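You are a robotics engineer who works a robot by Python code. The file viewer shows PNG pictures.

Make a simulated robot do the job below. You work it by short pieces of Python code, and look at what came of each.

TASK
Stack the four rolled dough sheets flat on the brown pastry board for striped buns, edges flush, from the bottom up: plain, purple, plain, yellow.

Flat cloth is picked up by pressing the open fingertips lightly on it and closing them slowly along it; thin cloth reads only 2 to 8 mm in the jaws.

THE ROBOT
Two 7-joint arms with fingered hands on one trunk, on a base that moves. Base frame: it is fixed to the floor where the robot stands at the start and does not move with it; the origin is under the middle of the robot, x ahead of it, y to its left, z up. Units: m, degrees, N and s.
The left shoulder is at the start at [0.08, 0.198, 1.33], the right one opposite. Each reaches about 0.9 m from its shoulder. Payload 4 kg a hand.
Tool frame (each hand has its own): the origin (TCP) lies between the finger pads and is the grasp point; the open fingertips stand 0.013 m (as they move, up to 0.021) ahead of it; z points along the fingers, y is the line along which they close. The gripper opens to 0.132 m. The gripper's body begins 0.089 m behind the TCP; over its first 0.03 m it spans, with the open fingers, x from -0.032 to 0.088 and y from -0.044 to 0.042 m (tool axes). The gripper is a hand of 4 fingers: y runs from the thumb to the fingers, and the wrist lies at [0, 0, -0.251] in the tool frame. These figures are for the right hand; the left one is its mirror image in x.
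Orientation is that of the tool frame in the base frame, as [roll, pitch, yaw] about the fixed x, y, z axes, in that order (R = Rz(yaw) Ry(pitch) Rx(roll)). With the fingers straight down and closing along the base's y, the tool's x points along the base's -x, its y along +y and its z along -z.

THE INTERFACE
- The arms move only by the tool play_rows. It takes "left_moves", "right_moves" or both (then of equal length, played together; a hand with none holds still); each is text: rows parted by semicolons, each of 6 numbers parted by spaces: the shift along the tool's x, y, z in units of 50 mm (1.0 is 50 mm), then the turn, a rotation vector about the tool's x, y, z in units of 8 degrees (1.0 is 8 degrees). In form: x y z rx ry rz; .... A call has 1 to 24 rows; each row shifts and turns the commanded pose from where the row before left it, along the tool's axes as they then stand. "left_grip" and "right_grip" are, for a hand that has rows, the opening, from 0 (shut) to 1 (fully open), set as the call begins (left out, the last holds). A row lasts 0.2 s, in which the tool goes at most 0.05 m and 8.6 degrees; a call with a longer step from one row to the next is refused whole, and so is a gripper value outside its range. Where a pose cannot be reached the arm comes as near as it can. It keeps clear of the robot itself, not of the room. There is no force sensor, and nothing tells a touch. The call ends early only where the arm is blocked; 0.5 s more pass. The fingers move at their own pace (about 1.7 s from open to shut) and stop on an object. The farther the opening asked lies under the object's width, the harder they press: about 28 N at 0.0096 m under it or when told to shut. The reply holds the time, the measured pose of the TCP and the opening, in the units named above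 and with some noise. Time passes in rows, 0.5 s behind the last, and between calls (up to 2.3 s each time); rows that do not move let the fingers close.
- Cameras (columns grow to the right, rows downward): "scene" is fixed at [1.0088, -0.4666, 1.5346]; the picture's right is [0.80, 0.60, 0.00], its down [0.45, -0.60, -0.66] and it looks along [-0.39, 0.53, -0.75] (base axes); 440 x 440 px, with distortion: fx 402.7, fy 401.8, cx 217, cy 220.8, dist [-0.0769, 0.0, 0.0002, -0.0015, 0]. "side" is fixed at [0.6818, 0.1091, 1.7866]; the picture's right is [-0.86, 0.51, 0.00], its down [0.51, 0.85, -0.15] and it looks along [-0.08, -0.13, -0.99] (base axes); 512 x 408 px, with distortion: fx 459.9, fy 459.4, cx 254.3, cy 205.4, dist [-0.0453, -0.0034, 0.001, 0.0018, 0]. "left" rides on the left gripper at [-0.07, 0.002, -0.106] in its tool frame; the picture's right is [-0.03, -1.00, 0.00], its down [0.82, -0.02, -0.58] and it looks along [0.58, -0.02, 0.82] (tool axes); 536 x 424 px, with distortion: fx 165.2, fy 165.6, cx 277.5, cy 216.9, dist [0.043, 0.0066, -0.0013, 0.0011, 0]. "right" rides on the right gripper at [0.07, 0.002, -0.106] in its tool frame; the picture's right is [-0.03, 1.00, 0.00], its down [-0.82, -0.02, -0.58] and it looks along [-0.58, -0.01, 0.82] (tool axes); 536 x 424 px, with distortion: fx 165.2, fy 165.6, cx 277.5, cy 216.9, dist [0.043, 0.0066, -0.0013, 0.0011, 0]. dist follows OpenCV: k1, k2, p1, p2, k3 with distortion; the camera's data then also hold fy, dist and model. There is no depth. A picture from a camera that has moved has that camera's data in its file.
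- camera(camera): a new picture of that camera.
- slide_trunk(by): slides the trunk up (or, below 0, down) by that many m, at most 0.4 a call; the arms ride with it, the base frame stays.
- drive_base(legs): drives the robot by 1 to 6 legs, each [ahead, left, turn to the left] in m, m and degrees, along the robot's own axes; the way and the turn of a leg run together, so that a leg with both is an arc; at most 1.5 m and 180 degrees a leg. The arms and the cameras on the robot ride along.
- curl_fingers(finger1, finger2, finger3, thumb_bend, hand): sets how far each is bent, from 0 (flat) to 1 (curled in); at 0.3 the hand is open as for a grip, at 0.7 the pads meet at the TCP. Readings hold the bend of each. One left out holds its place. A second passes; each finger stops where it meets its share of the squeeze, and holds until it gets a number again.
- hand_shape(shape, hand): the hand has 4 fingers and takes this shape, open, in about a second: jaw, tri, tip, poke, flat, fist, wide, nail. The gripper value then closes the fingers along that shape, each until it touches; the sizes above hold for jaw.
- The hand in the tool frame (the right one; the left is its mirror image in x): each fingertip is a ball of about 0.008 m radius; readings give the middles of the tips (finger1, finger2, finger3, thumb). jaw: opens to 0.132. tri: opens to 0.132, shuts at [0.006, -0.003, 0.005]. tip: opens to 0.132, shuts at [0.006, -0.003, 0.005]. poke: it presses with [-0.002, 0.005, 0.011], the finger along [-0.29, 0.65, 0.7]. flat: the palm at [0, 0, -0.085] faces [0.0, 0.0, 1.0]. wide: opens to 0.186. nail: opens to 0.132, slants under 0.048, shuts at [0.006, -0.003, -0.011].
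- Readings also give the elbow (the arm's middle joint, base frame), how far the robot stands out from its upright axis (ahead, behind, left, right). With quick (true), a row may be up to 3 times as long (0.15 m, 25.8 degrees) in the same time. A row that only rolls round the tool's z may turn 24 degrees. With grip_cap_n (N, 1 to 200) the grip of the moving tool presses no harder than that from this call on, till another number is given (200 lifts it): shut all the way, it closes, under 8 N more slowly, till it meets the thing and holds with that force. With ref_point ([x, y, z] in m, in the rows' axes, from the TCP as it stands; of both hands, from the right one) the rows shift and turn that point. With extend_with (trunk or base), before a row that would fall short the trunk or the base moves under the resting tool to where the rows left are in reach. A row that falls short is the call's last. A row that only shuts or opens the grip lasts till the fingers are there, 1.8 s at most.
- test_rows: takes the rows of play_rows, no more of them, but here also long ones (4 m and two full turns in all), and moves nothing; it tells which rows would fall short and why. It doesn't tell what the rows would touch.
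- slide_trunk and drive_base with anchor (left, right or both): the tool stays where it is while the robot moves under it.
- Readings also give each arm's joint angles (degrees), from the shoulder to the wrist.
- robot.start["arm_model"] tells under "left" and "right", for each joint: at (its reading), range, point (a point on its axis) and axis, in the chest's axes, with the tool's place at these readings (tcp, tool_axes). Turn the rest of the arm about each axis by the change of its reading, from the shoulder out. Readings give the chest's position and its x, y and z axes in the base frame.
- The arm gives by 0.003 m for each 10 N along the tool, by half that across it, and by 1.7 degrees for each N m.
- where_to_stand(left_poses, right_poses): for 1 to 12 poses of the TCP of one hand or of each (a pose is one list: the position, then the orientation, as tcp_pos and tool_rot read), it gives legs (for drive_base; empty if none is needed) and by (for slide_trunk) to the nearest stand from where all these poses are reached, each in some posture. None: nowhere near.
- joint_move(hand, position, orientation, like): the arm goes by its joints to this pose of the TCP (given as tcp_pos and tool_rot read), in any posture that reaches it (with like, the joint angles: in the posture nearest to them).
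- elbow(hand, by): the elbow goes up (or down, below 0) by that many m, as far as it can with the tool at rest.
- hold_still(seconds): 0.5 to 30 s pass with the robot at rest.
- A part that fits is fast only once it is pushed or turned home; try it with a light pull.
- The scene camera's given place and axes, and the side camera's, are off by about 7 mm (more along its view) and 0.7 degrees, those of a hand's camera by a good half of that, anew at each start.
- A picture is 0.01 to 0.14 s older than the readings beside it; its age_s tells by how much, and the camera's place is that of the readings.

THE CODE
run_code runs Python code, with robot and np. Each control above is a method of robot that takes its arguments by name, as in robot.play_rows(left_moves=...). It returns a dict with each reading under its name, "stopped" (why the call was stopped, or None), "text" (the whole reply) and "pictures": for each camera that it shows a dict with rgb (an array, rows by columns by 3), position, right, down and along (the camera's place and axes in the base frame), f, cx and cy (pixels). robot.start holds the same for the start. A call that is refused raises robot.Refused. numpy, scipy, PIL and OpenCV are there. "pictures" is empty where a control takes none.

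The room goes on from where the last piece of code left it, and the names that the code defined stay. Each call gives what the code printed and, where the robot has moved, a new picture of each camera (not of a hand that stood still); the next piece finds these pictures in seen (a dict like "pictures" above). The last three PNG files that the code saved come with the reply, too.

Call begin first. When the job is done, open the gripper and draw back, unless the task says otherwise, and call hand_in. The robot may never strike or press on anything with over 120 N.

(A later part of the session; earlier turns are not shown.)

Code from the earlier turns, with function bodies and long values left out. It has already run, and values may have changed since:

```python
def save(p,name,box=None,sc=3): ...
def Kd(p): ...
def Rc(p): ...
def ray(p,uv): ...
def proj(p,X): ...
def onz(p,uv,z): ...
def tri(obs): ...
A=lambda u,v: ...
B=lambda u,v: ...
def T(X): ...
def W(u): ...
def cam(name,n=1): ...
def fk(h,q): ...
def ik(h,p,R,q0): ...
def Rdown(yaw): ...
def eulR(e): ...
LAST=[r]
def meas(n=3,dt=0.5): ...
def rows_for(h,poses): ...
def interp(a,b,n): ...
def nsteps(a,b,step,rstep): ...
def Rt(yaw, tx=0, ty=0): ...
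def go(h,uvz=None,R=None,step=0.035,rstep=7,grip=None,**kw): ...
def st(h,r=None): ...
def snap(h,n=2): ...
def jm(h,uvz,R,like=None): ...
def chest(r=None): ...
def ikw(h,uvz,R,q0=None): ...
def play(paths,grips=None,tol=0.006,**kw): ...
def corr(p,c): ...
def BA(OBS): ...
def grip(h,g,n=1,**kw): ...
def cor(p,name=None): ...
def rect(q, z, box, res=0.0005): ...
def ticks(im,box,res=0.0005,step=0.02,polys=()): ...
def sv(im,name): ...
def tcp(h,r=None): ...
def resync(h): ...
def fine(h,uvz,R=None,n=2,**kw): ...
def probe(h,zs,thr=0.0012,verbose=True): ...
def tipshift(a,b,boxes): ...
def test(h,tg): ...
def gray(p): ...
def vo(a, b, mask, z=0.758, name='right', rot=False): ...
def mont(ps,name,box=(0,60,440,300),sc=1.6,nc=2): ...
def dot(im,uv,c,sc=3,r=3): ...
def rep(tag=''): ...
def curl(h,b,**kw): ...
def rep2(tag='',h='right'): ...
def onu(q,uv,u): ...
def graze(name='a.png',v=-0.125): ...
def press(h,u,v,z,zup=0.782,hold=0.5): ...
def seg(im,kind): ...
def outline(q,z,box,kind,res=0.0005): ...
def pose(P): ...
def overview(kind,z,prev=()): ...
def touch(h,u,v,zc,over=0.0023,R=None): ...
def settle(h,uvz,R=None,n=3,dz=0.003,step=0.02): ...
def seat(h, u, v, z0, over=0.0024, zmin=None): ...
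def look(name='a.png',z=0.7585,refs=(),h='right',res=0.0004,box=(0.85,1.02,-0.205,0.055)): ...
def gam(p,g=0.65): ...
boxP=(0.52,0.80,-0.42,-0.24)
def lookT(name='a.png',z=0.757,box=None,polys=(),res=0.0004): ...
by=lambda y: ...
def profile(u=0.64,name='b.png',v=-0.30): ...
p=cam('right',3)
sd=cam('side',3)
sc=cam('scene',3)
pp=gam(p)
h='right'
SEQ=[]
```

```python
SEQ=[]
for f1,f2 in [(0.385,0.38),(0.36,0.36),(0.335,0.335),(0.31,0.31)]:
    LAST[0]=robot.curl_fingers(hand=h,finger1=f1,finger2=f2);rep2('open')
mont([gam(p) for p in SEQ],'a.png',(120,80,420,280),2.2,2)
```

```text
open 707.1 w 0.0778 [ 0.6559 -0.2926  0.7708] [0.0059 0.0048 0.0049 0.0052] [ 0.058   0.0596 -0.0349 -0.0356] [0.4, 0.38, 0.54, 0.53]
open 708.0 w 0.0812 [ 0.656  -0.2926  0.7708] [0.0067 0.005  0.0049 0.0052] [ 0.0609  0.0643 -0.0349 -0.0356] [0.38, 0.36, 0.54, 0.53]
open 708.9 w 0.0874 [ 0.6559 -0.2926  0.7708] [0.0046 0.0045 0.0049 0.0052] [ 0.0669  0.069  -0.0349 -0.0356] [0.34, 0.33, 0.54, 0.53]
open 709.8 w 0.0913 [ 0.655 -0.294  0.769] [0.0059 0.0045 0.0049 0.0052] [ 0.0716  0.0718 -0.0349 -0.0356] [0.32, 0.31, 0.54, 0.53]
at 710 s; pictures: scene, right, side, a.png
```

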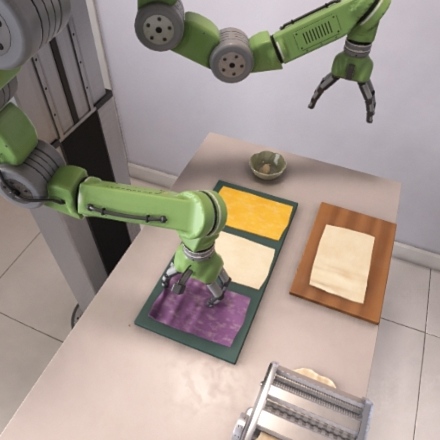

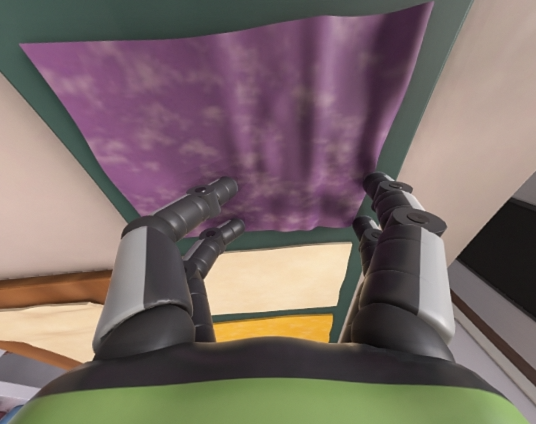

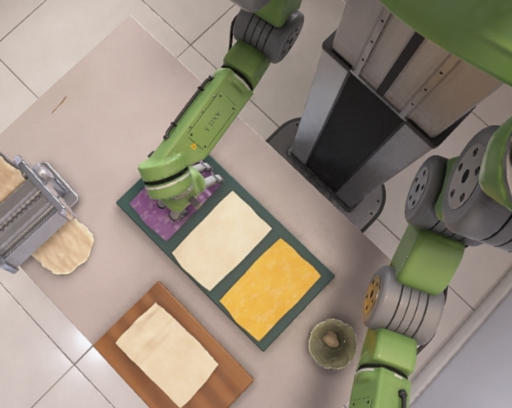

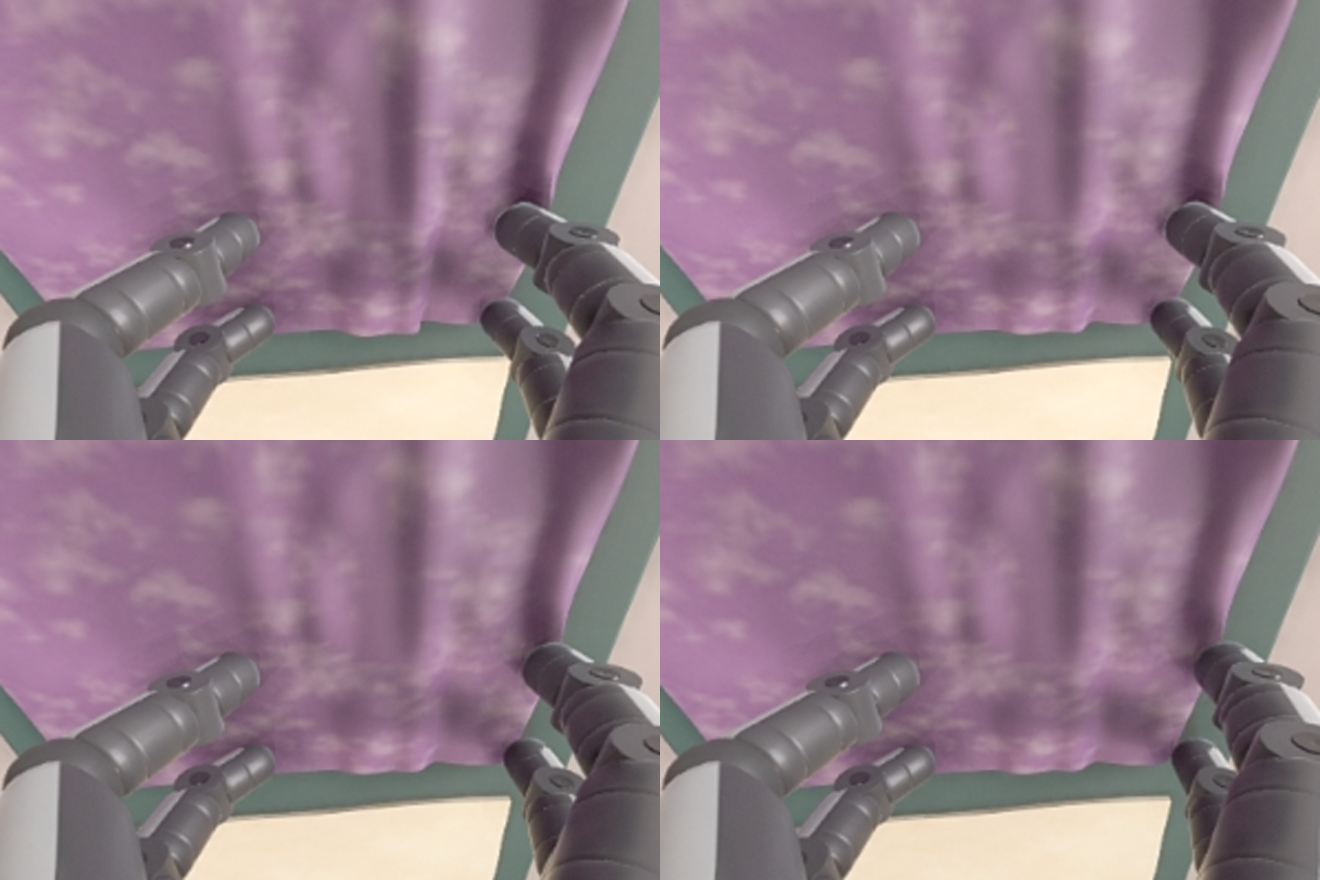

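```python
go(h,[0.655,-0.294,0.785],step=0.004);go(h,[0.65,-0.275,0.84],Rt(90),grip=1.0)
p,sd,sc=lookT('a.png')
O=outline(cor(p),0.757,boxP,'purple');ps=pose(O);print(ps)
go(h,[0.66,-0.28,0.87],Rt(90))
P=profile(0.64,'b.png')
```

```text
{'c': array([ 0.6747, -0.3236]), 'ang': np.float64(4.0580206399933365), 'area': 23131.0, 'corners': array([[ 0.7655, -0.26  ],
       [ 0.7655, -0.381 ],
       [ 0.579 , -0.3855],
       [ 0.5915, -0.258 ]])}
at 732 s; pictures: scene, right, side, a.png, b.png
```

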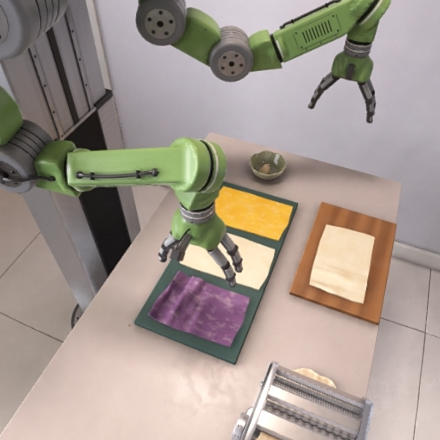

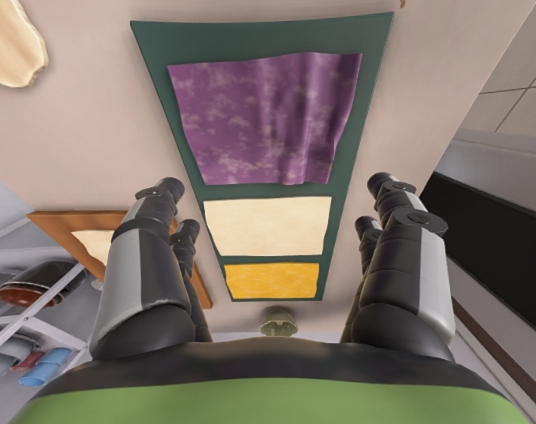

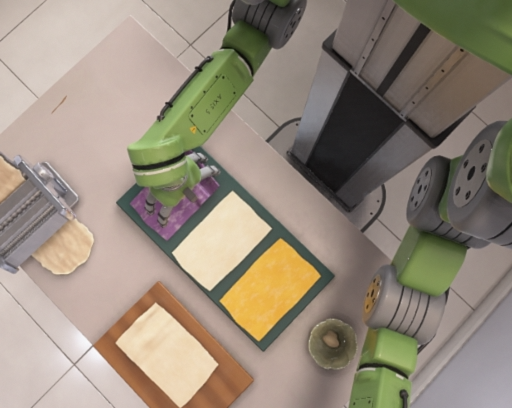

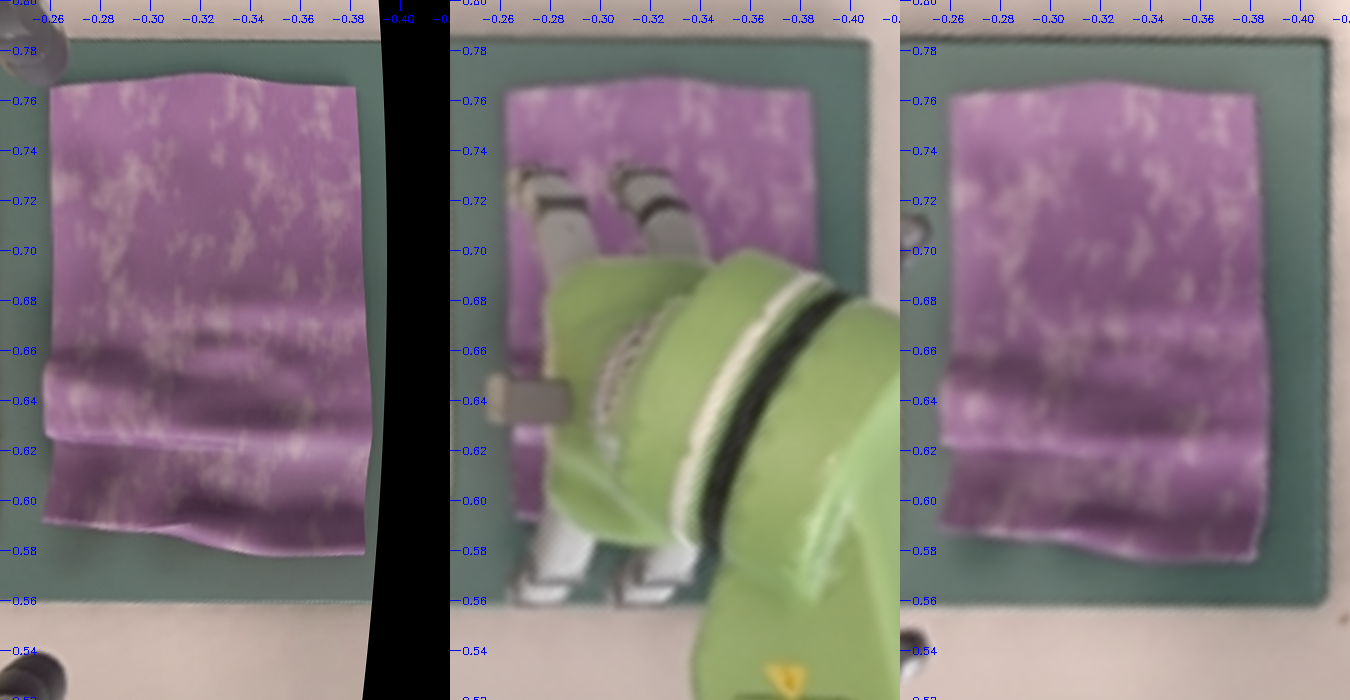

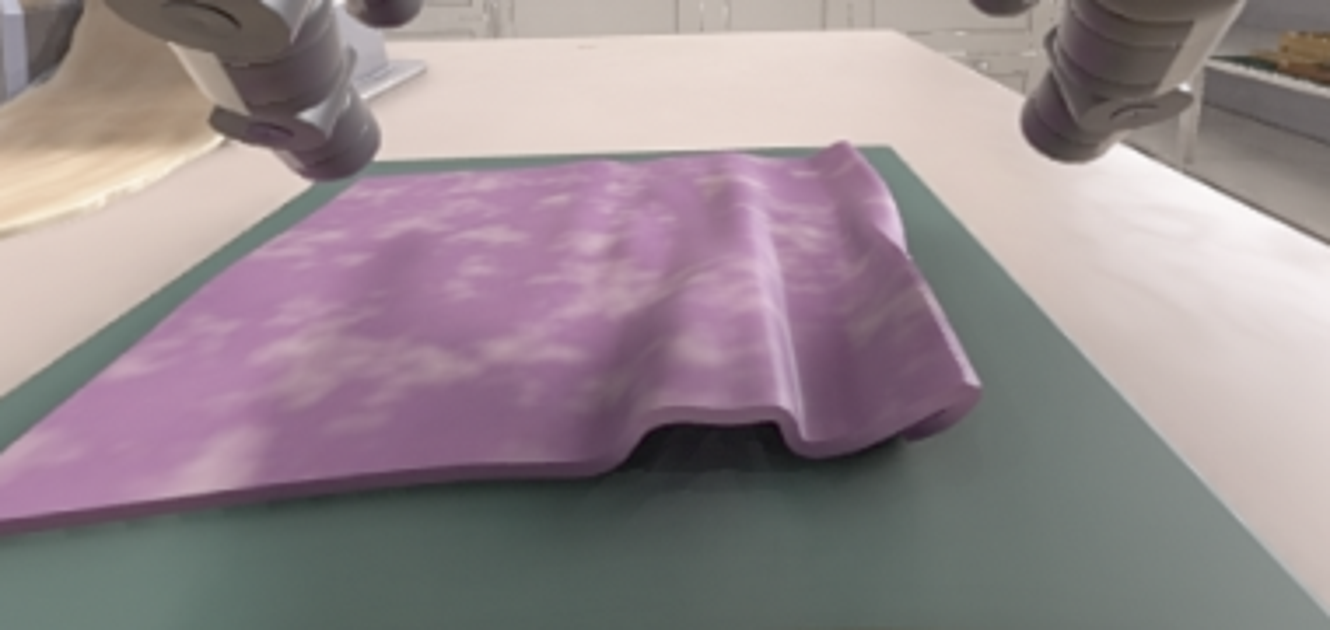

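```python
SEQ=[]
go(h,[0.648,-0.291,0.80],Rt(90,-0.5,-0.2),grip=0.47)
curl(h,by(0.036))
print(settle(h,[0.648,-0.291,0.783]))
rep2('above')
z=seat(h,0.648,-0.291,0.772,over=0.0034,zmin=0.7645)
rep2('seated')
for b in [0.51,0.49,0.47]:
    LAST[0]=robot.curl_fingers(hand=h,finger1=b,finger2=b);rep2('open')
mont([gam(p) for p in SEQ[1:]],'a.png',(120,80,420,280),2.2,2)
```

```text
[ 1.1   1.15  1.5   0.1  -0.07  0.3 ]
above 736.6 w 0.0569 [ 0.6471 -0.2915  0.7819] [0.0062 0.0049 0.0052 0.0042] [ 0.0362  0.0356 -0.0362 -0.0359] [0.53, 0.53, 0.53, 0.53]
  cmd 0.7720 meas 0.7714
  cmd 0.7710 meas 0.7710
  cmd 0.7700 meas 0.7691
  cmd 0.7690 meas 0.7690
  cmd 0.7680 meas 0.7687
  cmd 0.7670 meas 0.7685
  cmd 0.7660 meas 0.7683
  cmd 0.7650 meas 0.7683
seated 745.2 w 0.0573 [ 0.6478 -0.2915  0.7683] [0.0053 0.0049 0.0052 0.005 ] [ 0.0373  0.0356 -0.0362 -0.035 ] [0.53, 0.53, 0.53, 0.53]
open 746.1 w 0.0575 [ 0.6478 -0.2909  0.7687] [0.005  0.0049 0.0051 0.005 ] [ 0.0385  0.0382 -0.035  -0.035 ] [0.52, 0.52, 0.54, 0.54]
open 747.0 w 0.0599 [ 0.6479 -0.2908  0.7685] [0.0048 0.0047 0.0051 0.005 ] [ 0.0392  0.0409 -0.035  -0.035 ] [0.51, 0.5, 0.54, 0.54]
open 747.9 w 0.0632 [ 0.6479 -0.2909  0.7685] [0.0049 0.0043 0.0051 0.005 ] [ 0.0424  0.044  -0.035  -0.035 ] [0.49, 0.48, 0.54, 0.54]
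at 748 s; pictures: scene, right, side, a.png
```

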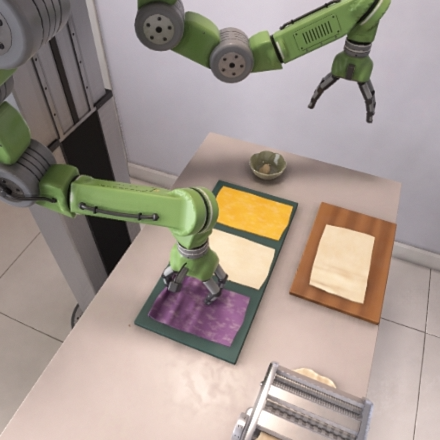

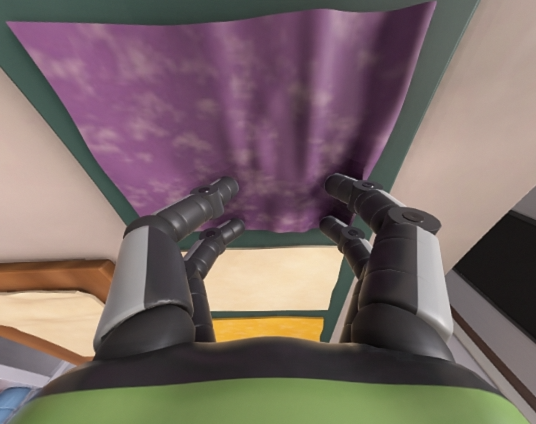

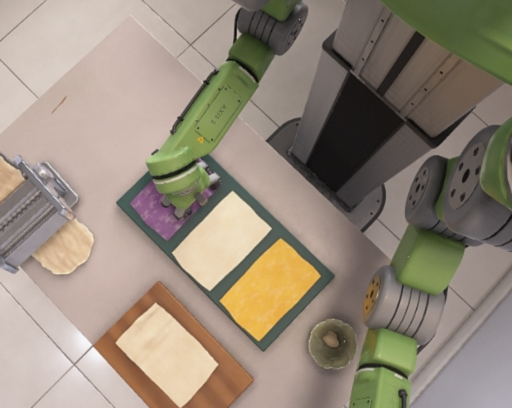

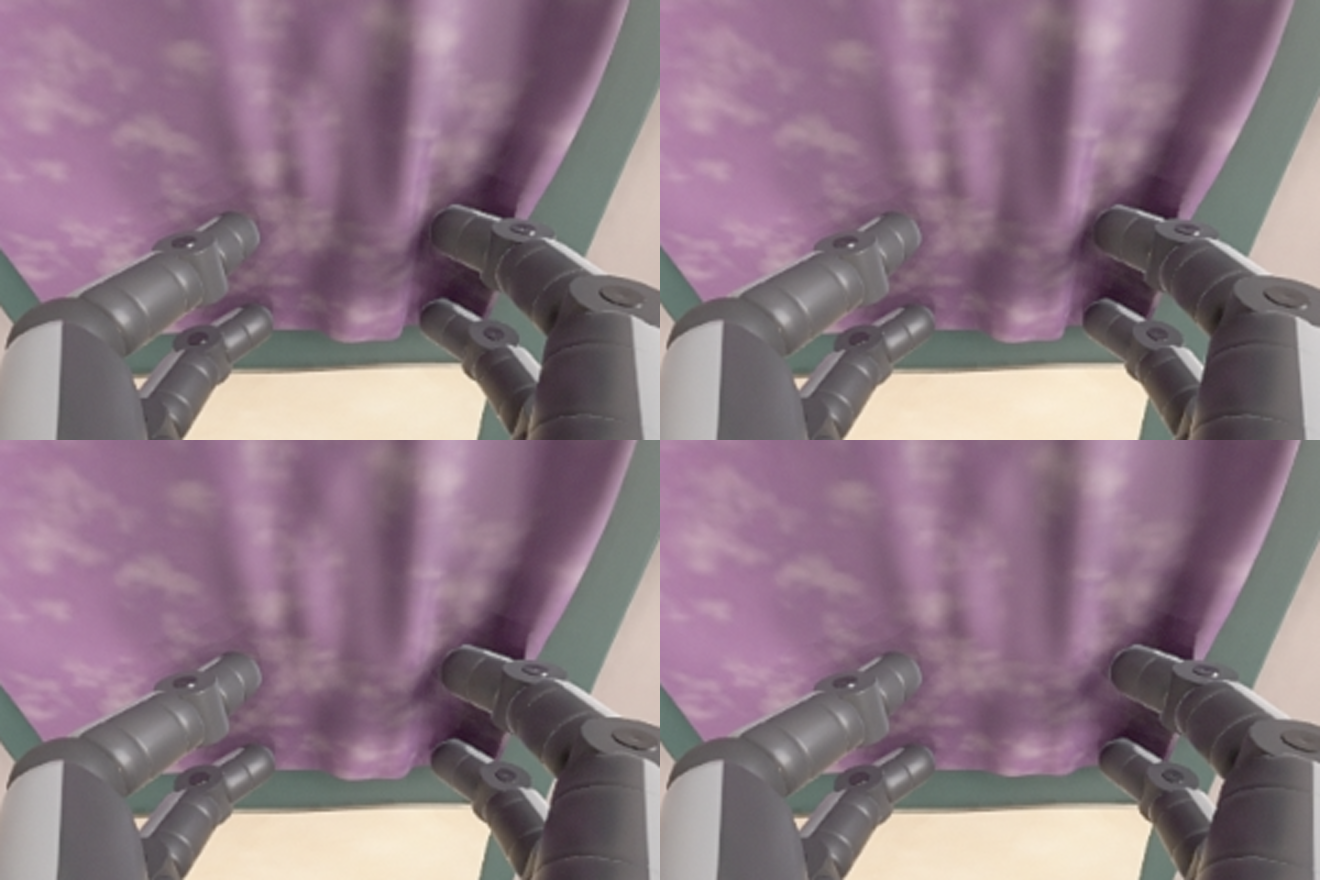

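```python
SEQ=[]
for b in [0.45,0.43]:
    LAST[0]=robot.curl_fingers(hand=h,finger1=b,finger2=b);rep2('open')
LAST[0]=robot.hold_still(seconds=20);rep2('held')
go(h,[0.648,-0.291,0.775],step=0.003);rep2('up')
mont([gam(p) for p in SEQ],'a.png',(120,80,420,280),2.2,2)
go(h,[0.648,-0.291,0.79],step=0.005);go(h,[0.66,-0.28,0.87],Rt(90),grip=1.0)
P=profile(0.64,'b.png')
```

```text
open 748.8 w 0.0673 [ 0.648  -0.2908  0.7685] [0.0042 0.0051 0.0051 0.005 ] [ 0.047   0.0451 -0.035  -0.035 ] [0.46, 0.47, 0.54, 0.54]
open 749.7 w 0.0694 [ 0.6481 -0.2908  0.7685] [0.0055 0.0054 0.0051 0.005 ] [ 0.0508  0.0487 -0.035  -0.035 ] [0.45, 0.45, 0.54, 0.54]
held 769.7 w 0.07 [ 0.648  -0.2907  0.7684] [0.0057 0.0054 0.0053 0.0046] [ 0.0508  0.0487 -0.0345 -0.0339] [0.44, 0.45, 0.54, 0.54]
up 770.9 w 0.0723 [ 0.6486 -0.2923  0.7747] [0.0042 0.005  0.005  0.005 ] [ 0.0531  0.0528 -0.0358 -0.0348] [0.43, 0.43, 0.53, 0.53]
at 792 s; pictures: scene, right, side, a.png, b.png
```

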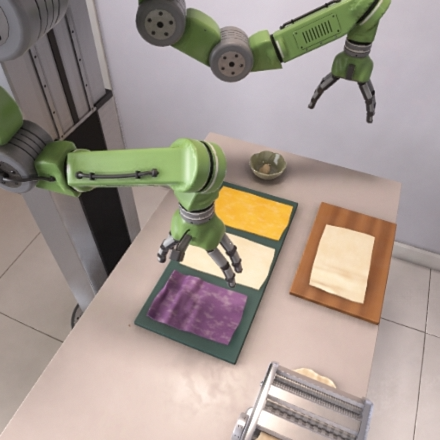

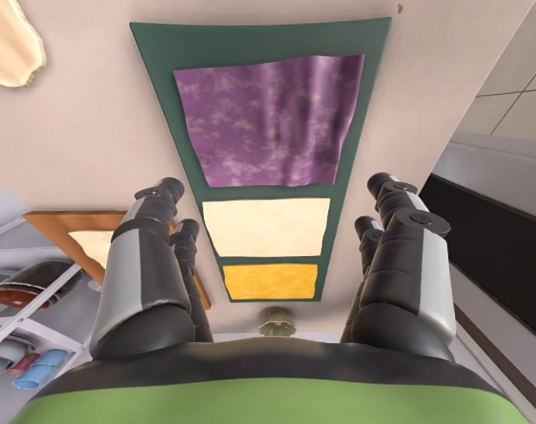

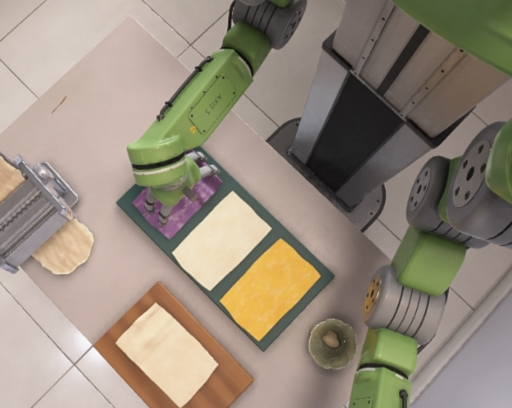

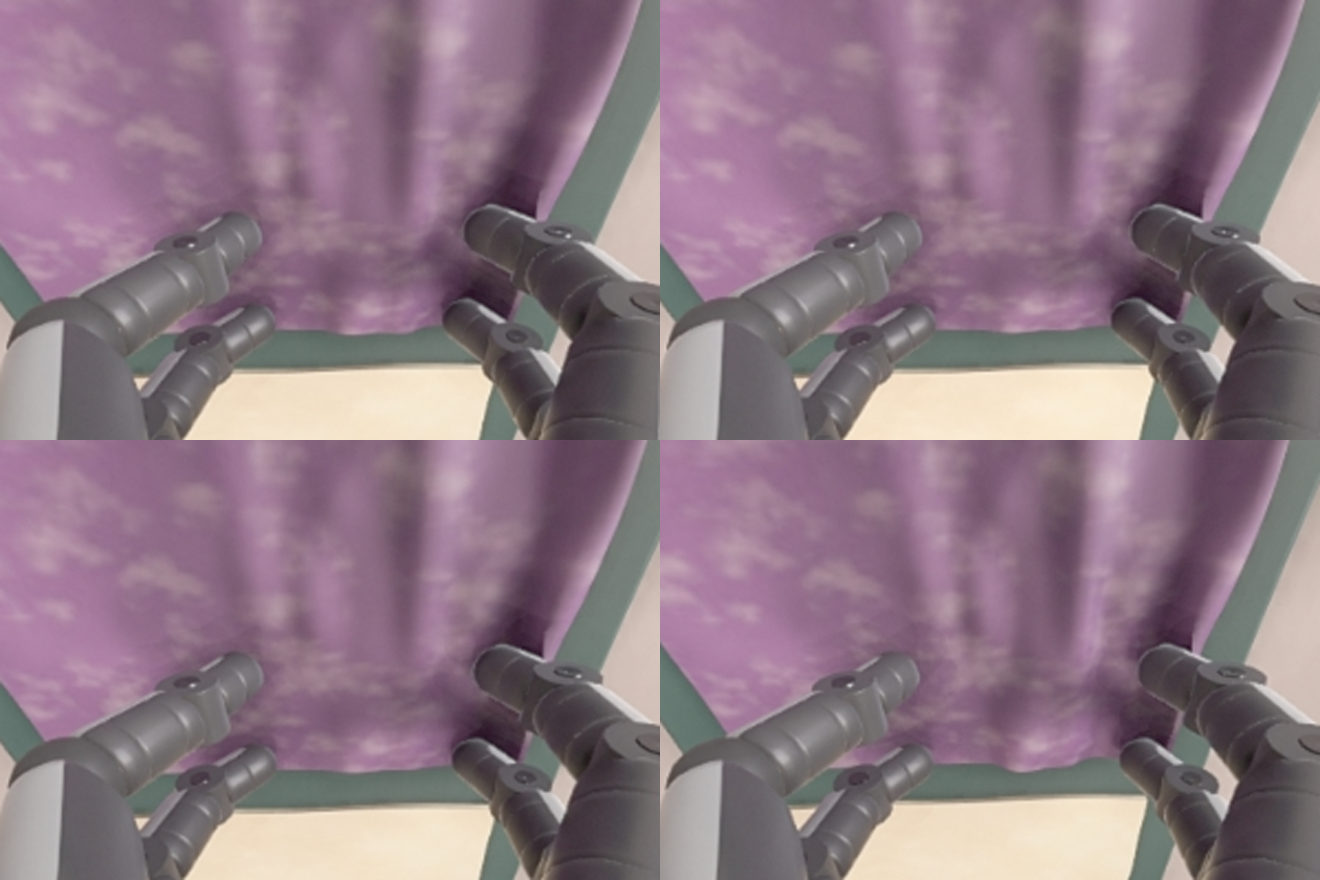

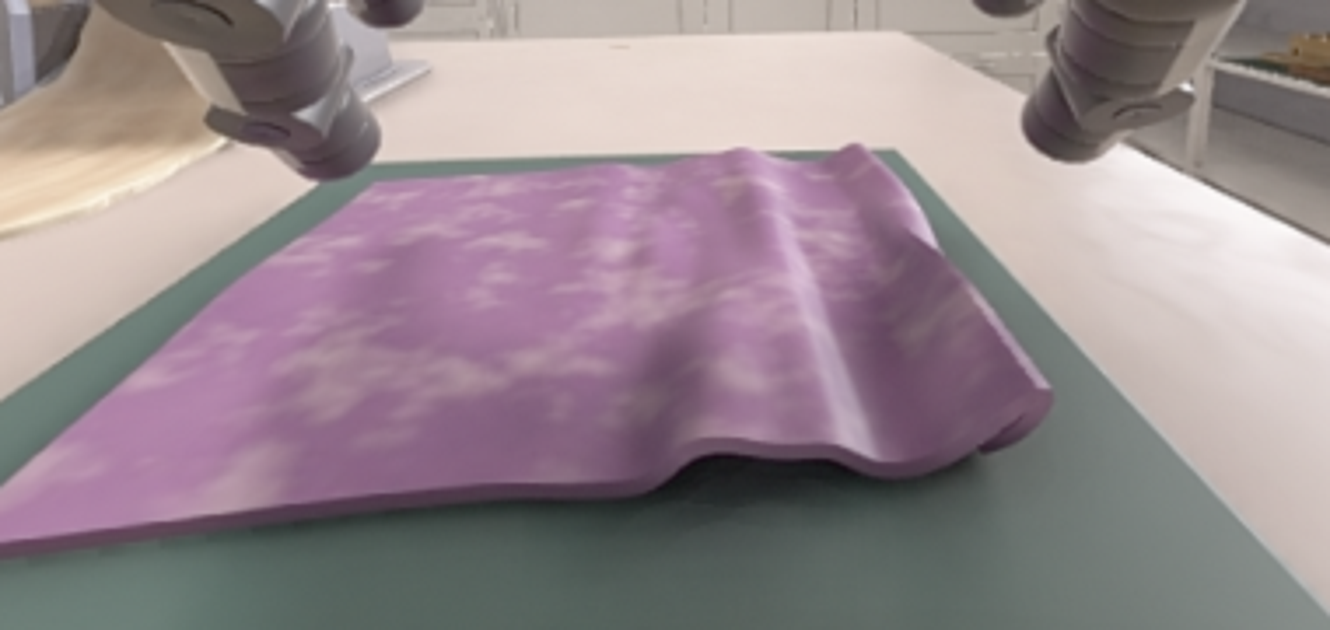

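```python
SEQ=[]
sd0=cam('side',3)
go(h,[0.675,-0.318,0.80],Rt(90,0,-0.2),grip=0.6)
curl(h,by(0.045))
print(settle(h,[0.675,-0.318,0.781]))
z=seat(h,0.675,-0.318,0.770,over=0.003,zmin=0.7645)
rep2('seated')
go(h,[0.660,-0.318,z],step=0.002);rep2('slid')
sd1=cam('side',3)
bxT=(0.50,0.80,-0.43,0.08)
sv(np.vstack([ticks(rect(cor(q,'side'),0.754,bxT,0.0006),bxT,0.0006) for q in (sd0,sd1)]),'b.png')
mont([gam(p) for p in SEQ],'a.png',(0,0,536,300),1.3,2)
```

```text
[ 0.45 -0.84  0.43  0.07  0.2  -0.13]
  cmd 0.7700 meas 0.7705
  cmd 0.7690 meas 0.7693
  cmd 0.7680 meas 0.7693
  cmd 0.7670 meas 0.7674
  cmd 0.7660 meas 0.7673
  cmd 0.7650 meas 0.7672
  cmd 0.7640 meas 0.7671
seated 804.6 w 0.0778 [ 0.6769 -0.3179  0.7671] [0.0049 0.0044 0.005  0.0049] [ 0.0465  0.047  -0.046  -0.0458] [0.47, 0.47, 0.47, 0.47]
slid 806.6 w 0.0746 [ 0.6636 -0.3176  0.7687] [0.005  0.0053 0.0048 0.0049] [ 0.042   0.0428 -0.0481 -0.0458] [0.49, 0.49, 0.46, 0.47]
at 807 s; pictures: scene, right, side, b.png, a.png
```

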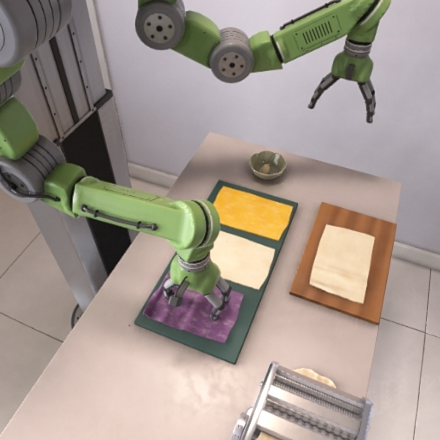

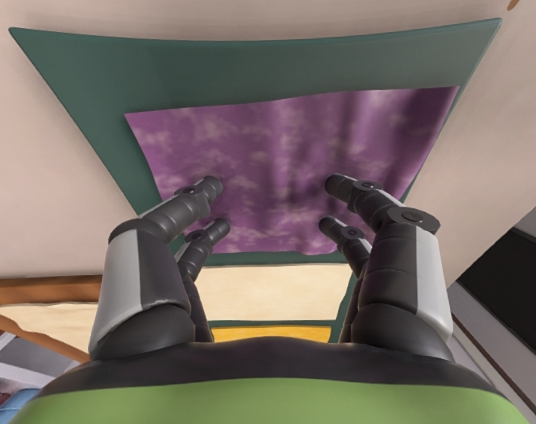

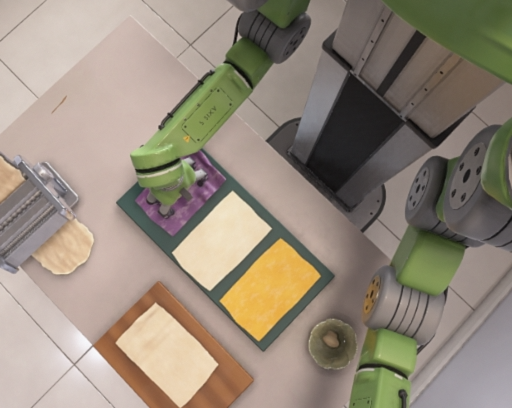

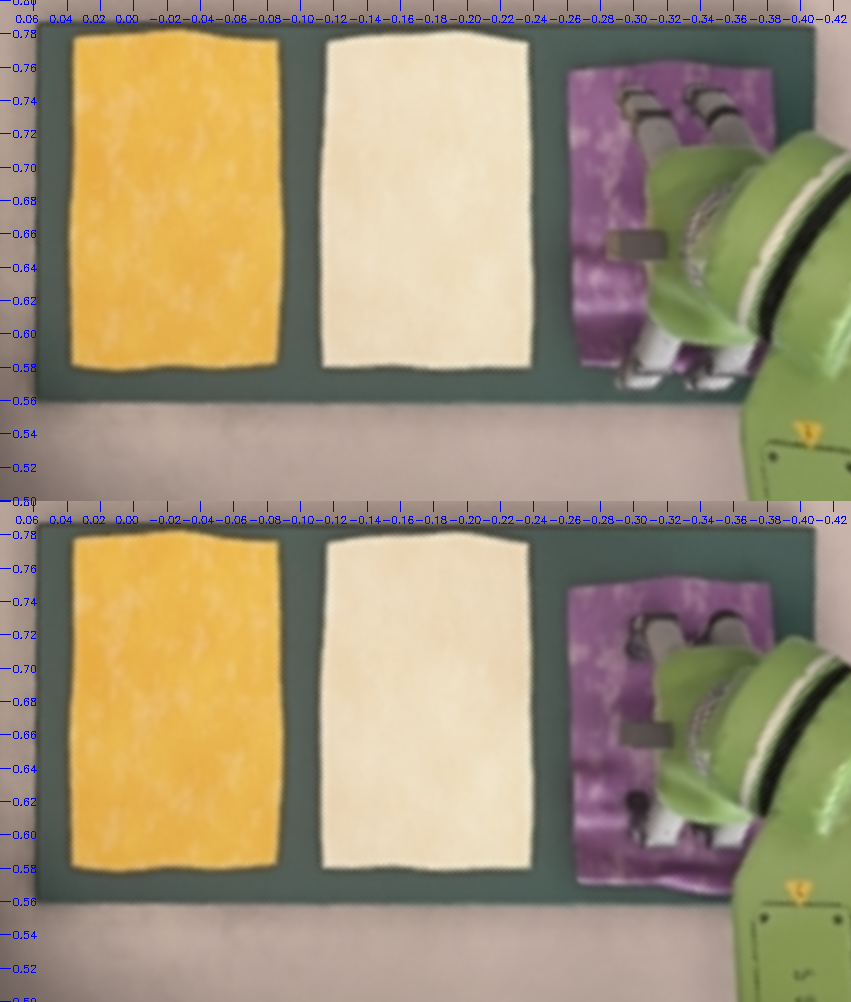

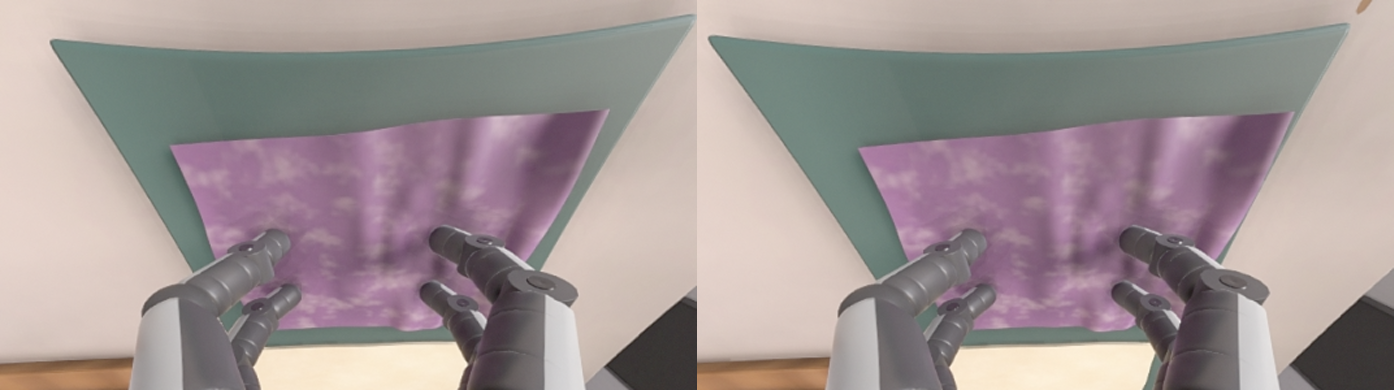

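```python
SEQ=[]
go(h,[0.640,-0.318,0.7648],step=0.002);rep2('slid')
go(h,[0.620,-0.318,0.7648],step=0.002);rep2('slid')
go(h,[0.622,-0.318,0.78],step=0.003)
go(h,[0.63,-0.275,0.84],Rt(90),grip=1.0)
boxP=(0.50,0.79,-0.42,-0.24)
p,sd,sc=lookT('a.png')
O=outline(cor(p),0.757,boxP,'purple');ps=pose(O);print(ps)
go(h,[0.66,-0.28,0.87],Rt(90))
P=profile(0.58,'b.png')
```

```text
slid 809.3 w 0.0747 [ 0.6415 -0.3187  0.7684] [0.005  0.0053 0.0048 0.0049] [ 0.042   0.0428 -0.0481 -0.0458] [0.49, 0.49, 0.46, 0.47]
slid 811.5 w 0.0744 [ 0.6228 -0.3172  0.7695] [0.005  0.0053 0.0048 0.0049] [ 0.042   0.0428 -0.0481 -0.0458] [0.49, 0.49, 0.46, 0.47]
{'c': array([ 0.6207, -0.3241]), 'ang': np.float64(4.269092404654866), 'area': 22204.25, 'corners': array([[ 0.7065, -0.26  ],
       [ 0.7095, -0.3795],
       [ 0.53  , -0.3855],
       [ 0.534 , -0.268 ]])}
at 835 s; pictures: scene, right, side, a.png, b.png
```

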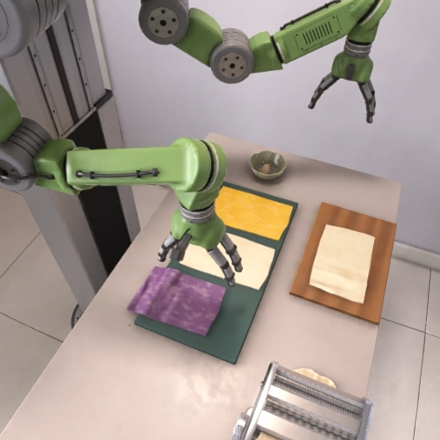

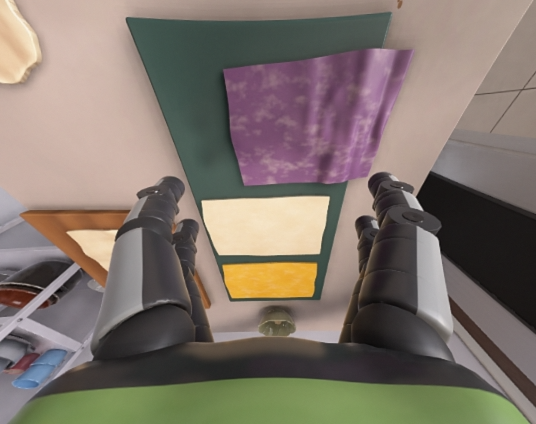

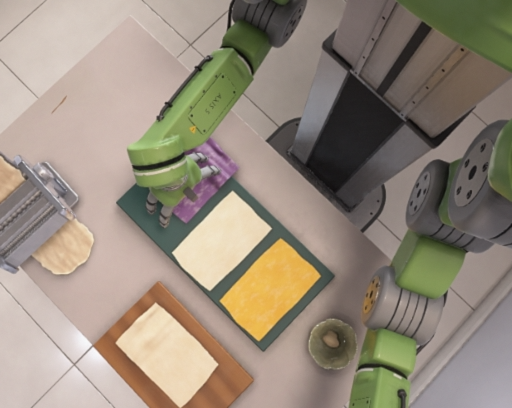

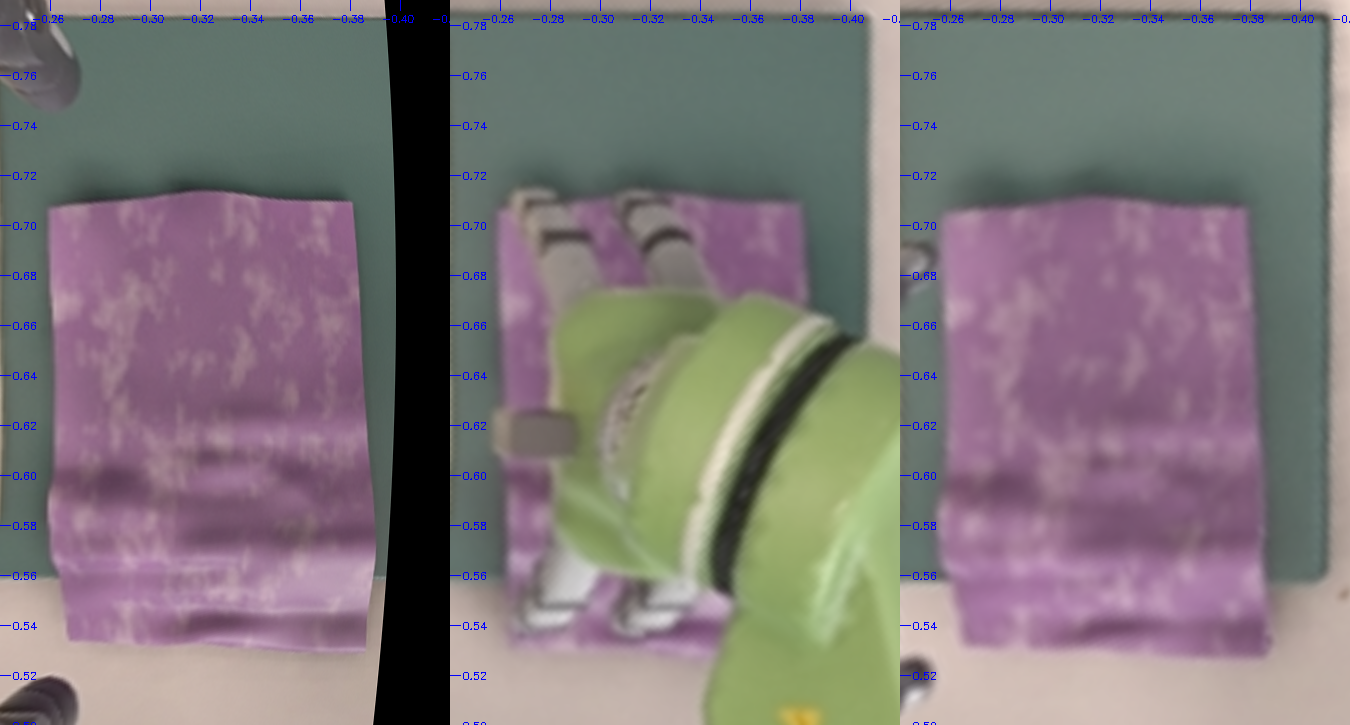

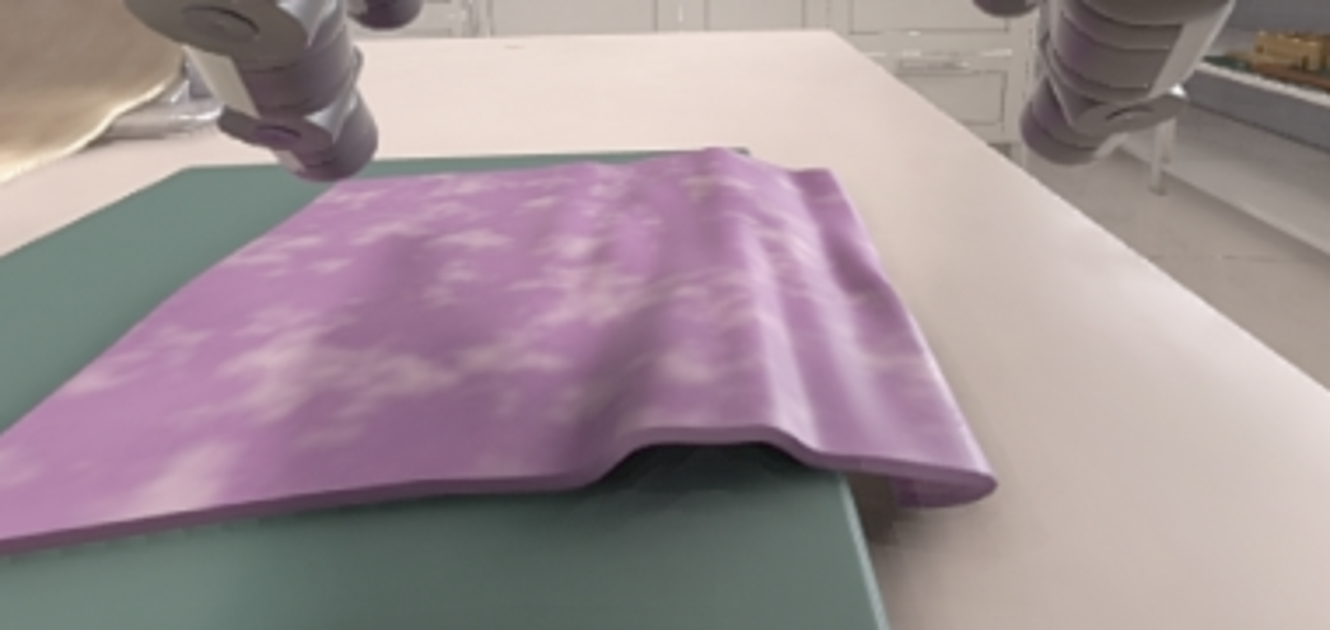

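```python
SEQ=[];SD=[]
go(h,[0.632,-0.312,0.80],Rt(90,0,-0.2),grip=0.6)
curl(h,by(0.045))
print(settle(h,[0.632,-0.312,0.781]))
z=seat(h,0.632,-0.312,0.770,over=0.003,zmin=0.7652)
rep2('seated');SD.append(cam('scene',2))
for u in [0.644,0.652,0.660,0.668,0.676]:
    go(h,[u,-0.312,z],step=0.0015);rep2('slid');SD.append(cam('scene',2))
mont([gam(p) for p in SEQ],'a.png',(270,60,536,280),1.7,3)
mont([gam(p) for p in SD],'b.png',(115,240,225,350),4,3)
```

```text
[ 0.27  0.61  1.17 -0.   -0.03 -0.  ]
  cmd 0.7700 meas 0.7691
  cmd 0.7690 meas 0.7681
  cmd 0.7680 meas 0.7678
  cmd 0.7670 meas 0.7678
  cmd 0.7660 meas 0.7676
  cmd 0.7650 meas 0.7686
seated 847.2 w 0.0773 [ 0.633  -0.3118  0.7686] [0.0045 0.0046 0.0048 0.0053] [ 0.0462  0.0462 -0.045  -0.0466] [0.47, 0.47, 0.47, 0.47]
slid 849.3 w 0.078 [ 0.6423 -0.3117  0.7677] [0.0052 0.0052 0.0058 0.0055] [ 0.0492  0.0483 -0.0433 -0.0441] [0.45, 0.46, 0.49, 0.48]
slid 850.9 w 0.0781 [ 0.6481 -0.3118  0.768 ] [0.0052 0.0059 0.0058 0.0055] [ 0.0492  0.0489 -0.0433 -0.0441] [0.45, 0.45, 0.49, 0.48]
slid 852.6 w 0.0776 [ 0.6574 -0.3112  0.7682] [0.0052 0.0059 0.0058 0.0055] [ 0.0492  0.0489 -0.0433 -0.0441] [0.45, 0.45, 0.49, 0.48]
slid 854.2 w 0.0776 [ 0.6638 -0.3107  0.7684] [0.0052 0.0059 0.0058 0.0055] [ 0.0492  0.0489 -0.0433 -0.0441] [0.45, 0.45, 0.49, 0.48]
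slid 855.5 w 0.0775 [ 0.6723 -0.3115  0.7684] [0.0052 0.0059 0.0058 0.0055] [ 0.0492  0.0489 -0.0433 -0.0441] [0.45, 0.45, 0.49, 0.48]
at 856 s; pictures: scene, right, side, a.png, b.png
```

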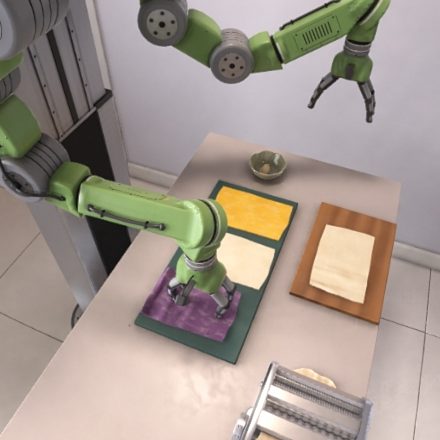

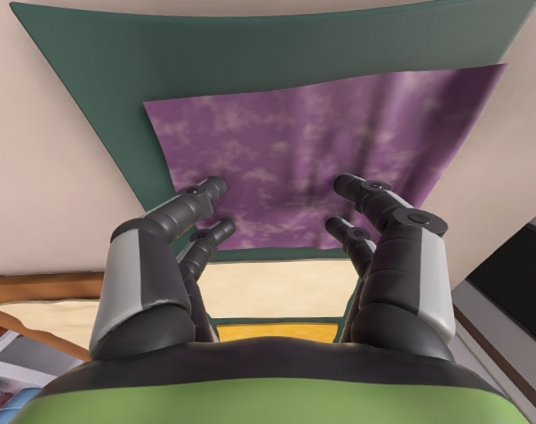

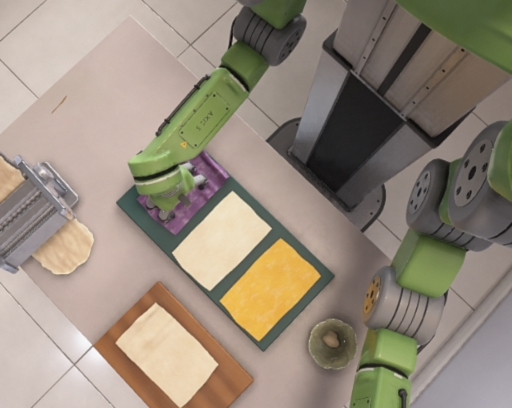

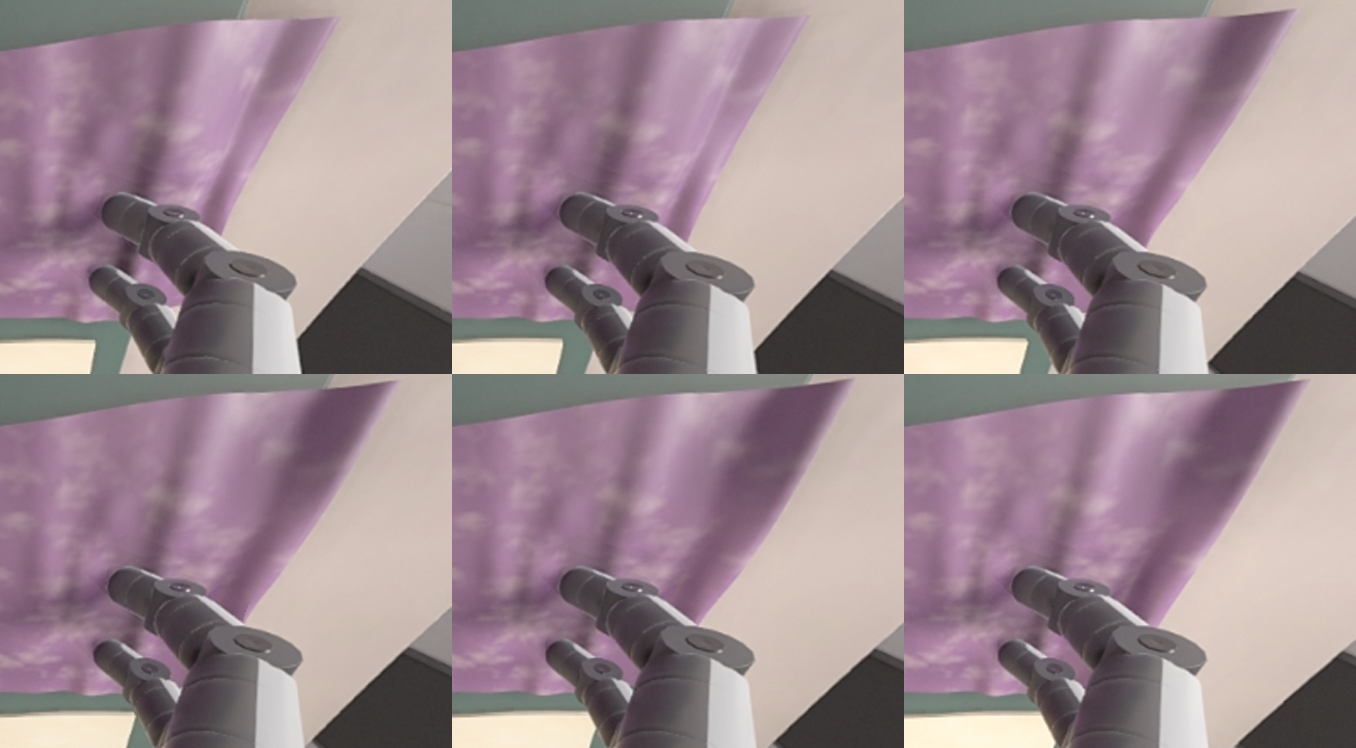

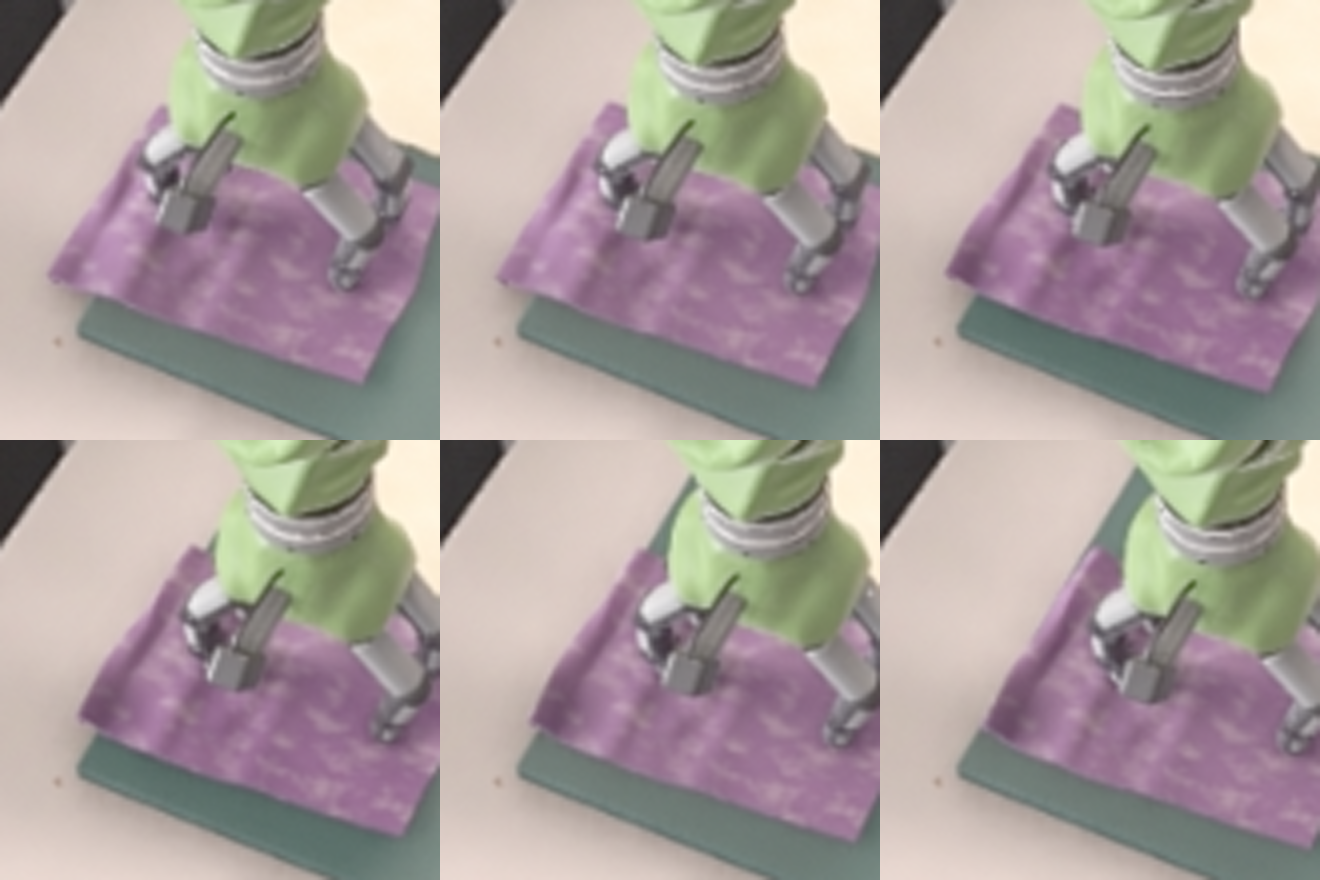

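```python
SEQ=[];SD=[cam('scene',4)];SS=[cam('side',4)]
for u in [0.682,0.688]:
    go(h,[u,-0.312,z],step=0.0015);rep2('slid');SD.append(cam('scene',4));SS.append(cam('side',4))
mont([gam(p) for p in SD],'b.png',(130,245,200,335),6.3,3)
mont([gam(p) for p in SS],'a.png',(175,135,245,215),6.3,3)
```

```text
slid 856.7 w 0.0775 [ 0.6778 -0.3123  0.768 ] [0.0052 0.0059 0.0058 0.0055] [ 0.0492  0.0489 -0.0433 -0.0441] [0.45, 0.45, 0.49, 0.48]
slid 857.8 w 0.0775 [ 0.6848 -0.3121  0.7682] [0.0052 0.0059 0.0058 0.0055] [ 0.0492  0.0489 -0.0433 -0.0441] [0.45, 0.45, 0.49, 0.48]
at 858 s; pictures: scene, right, side, b.png, a.png
```

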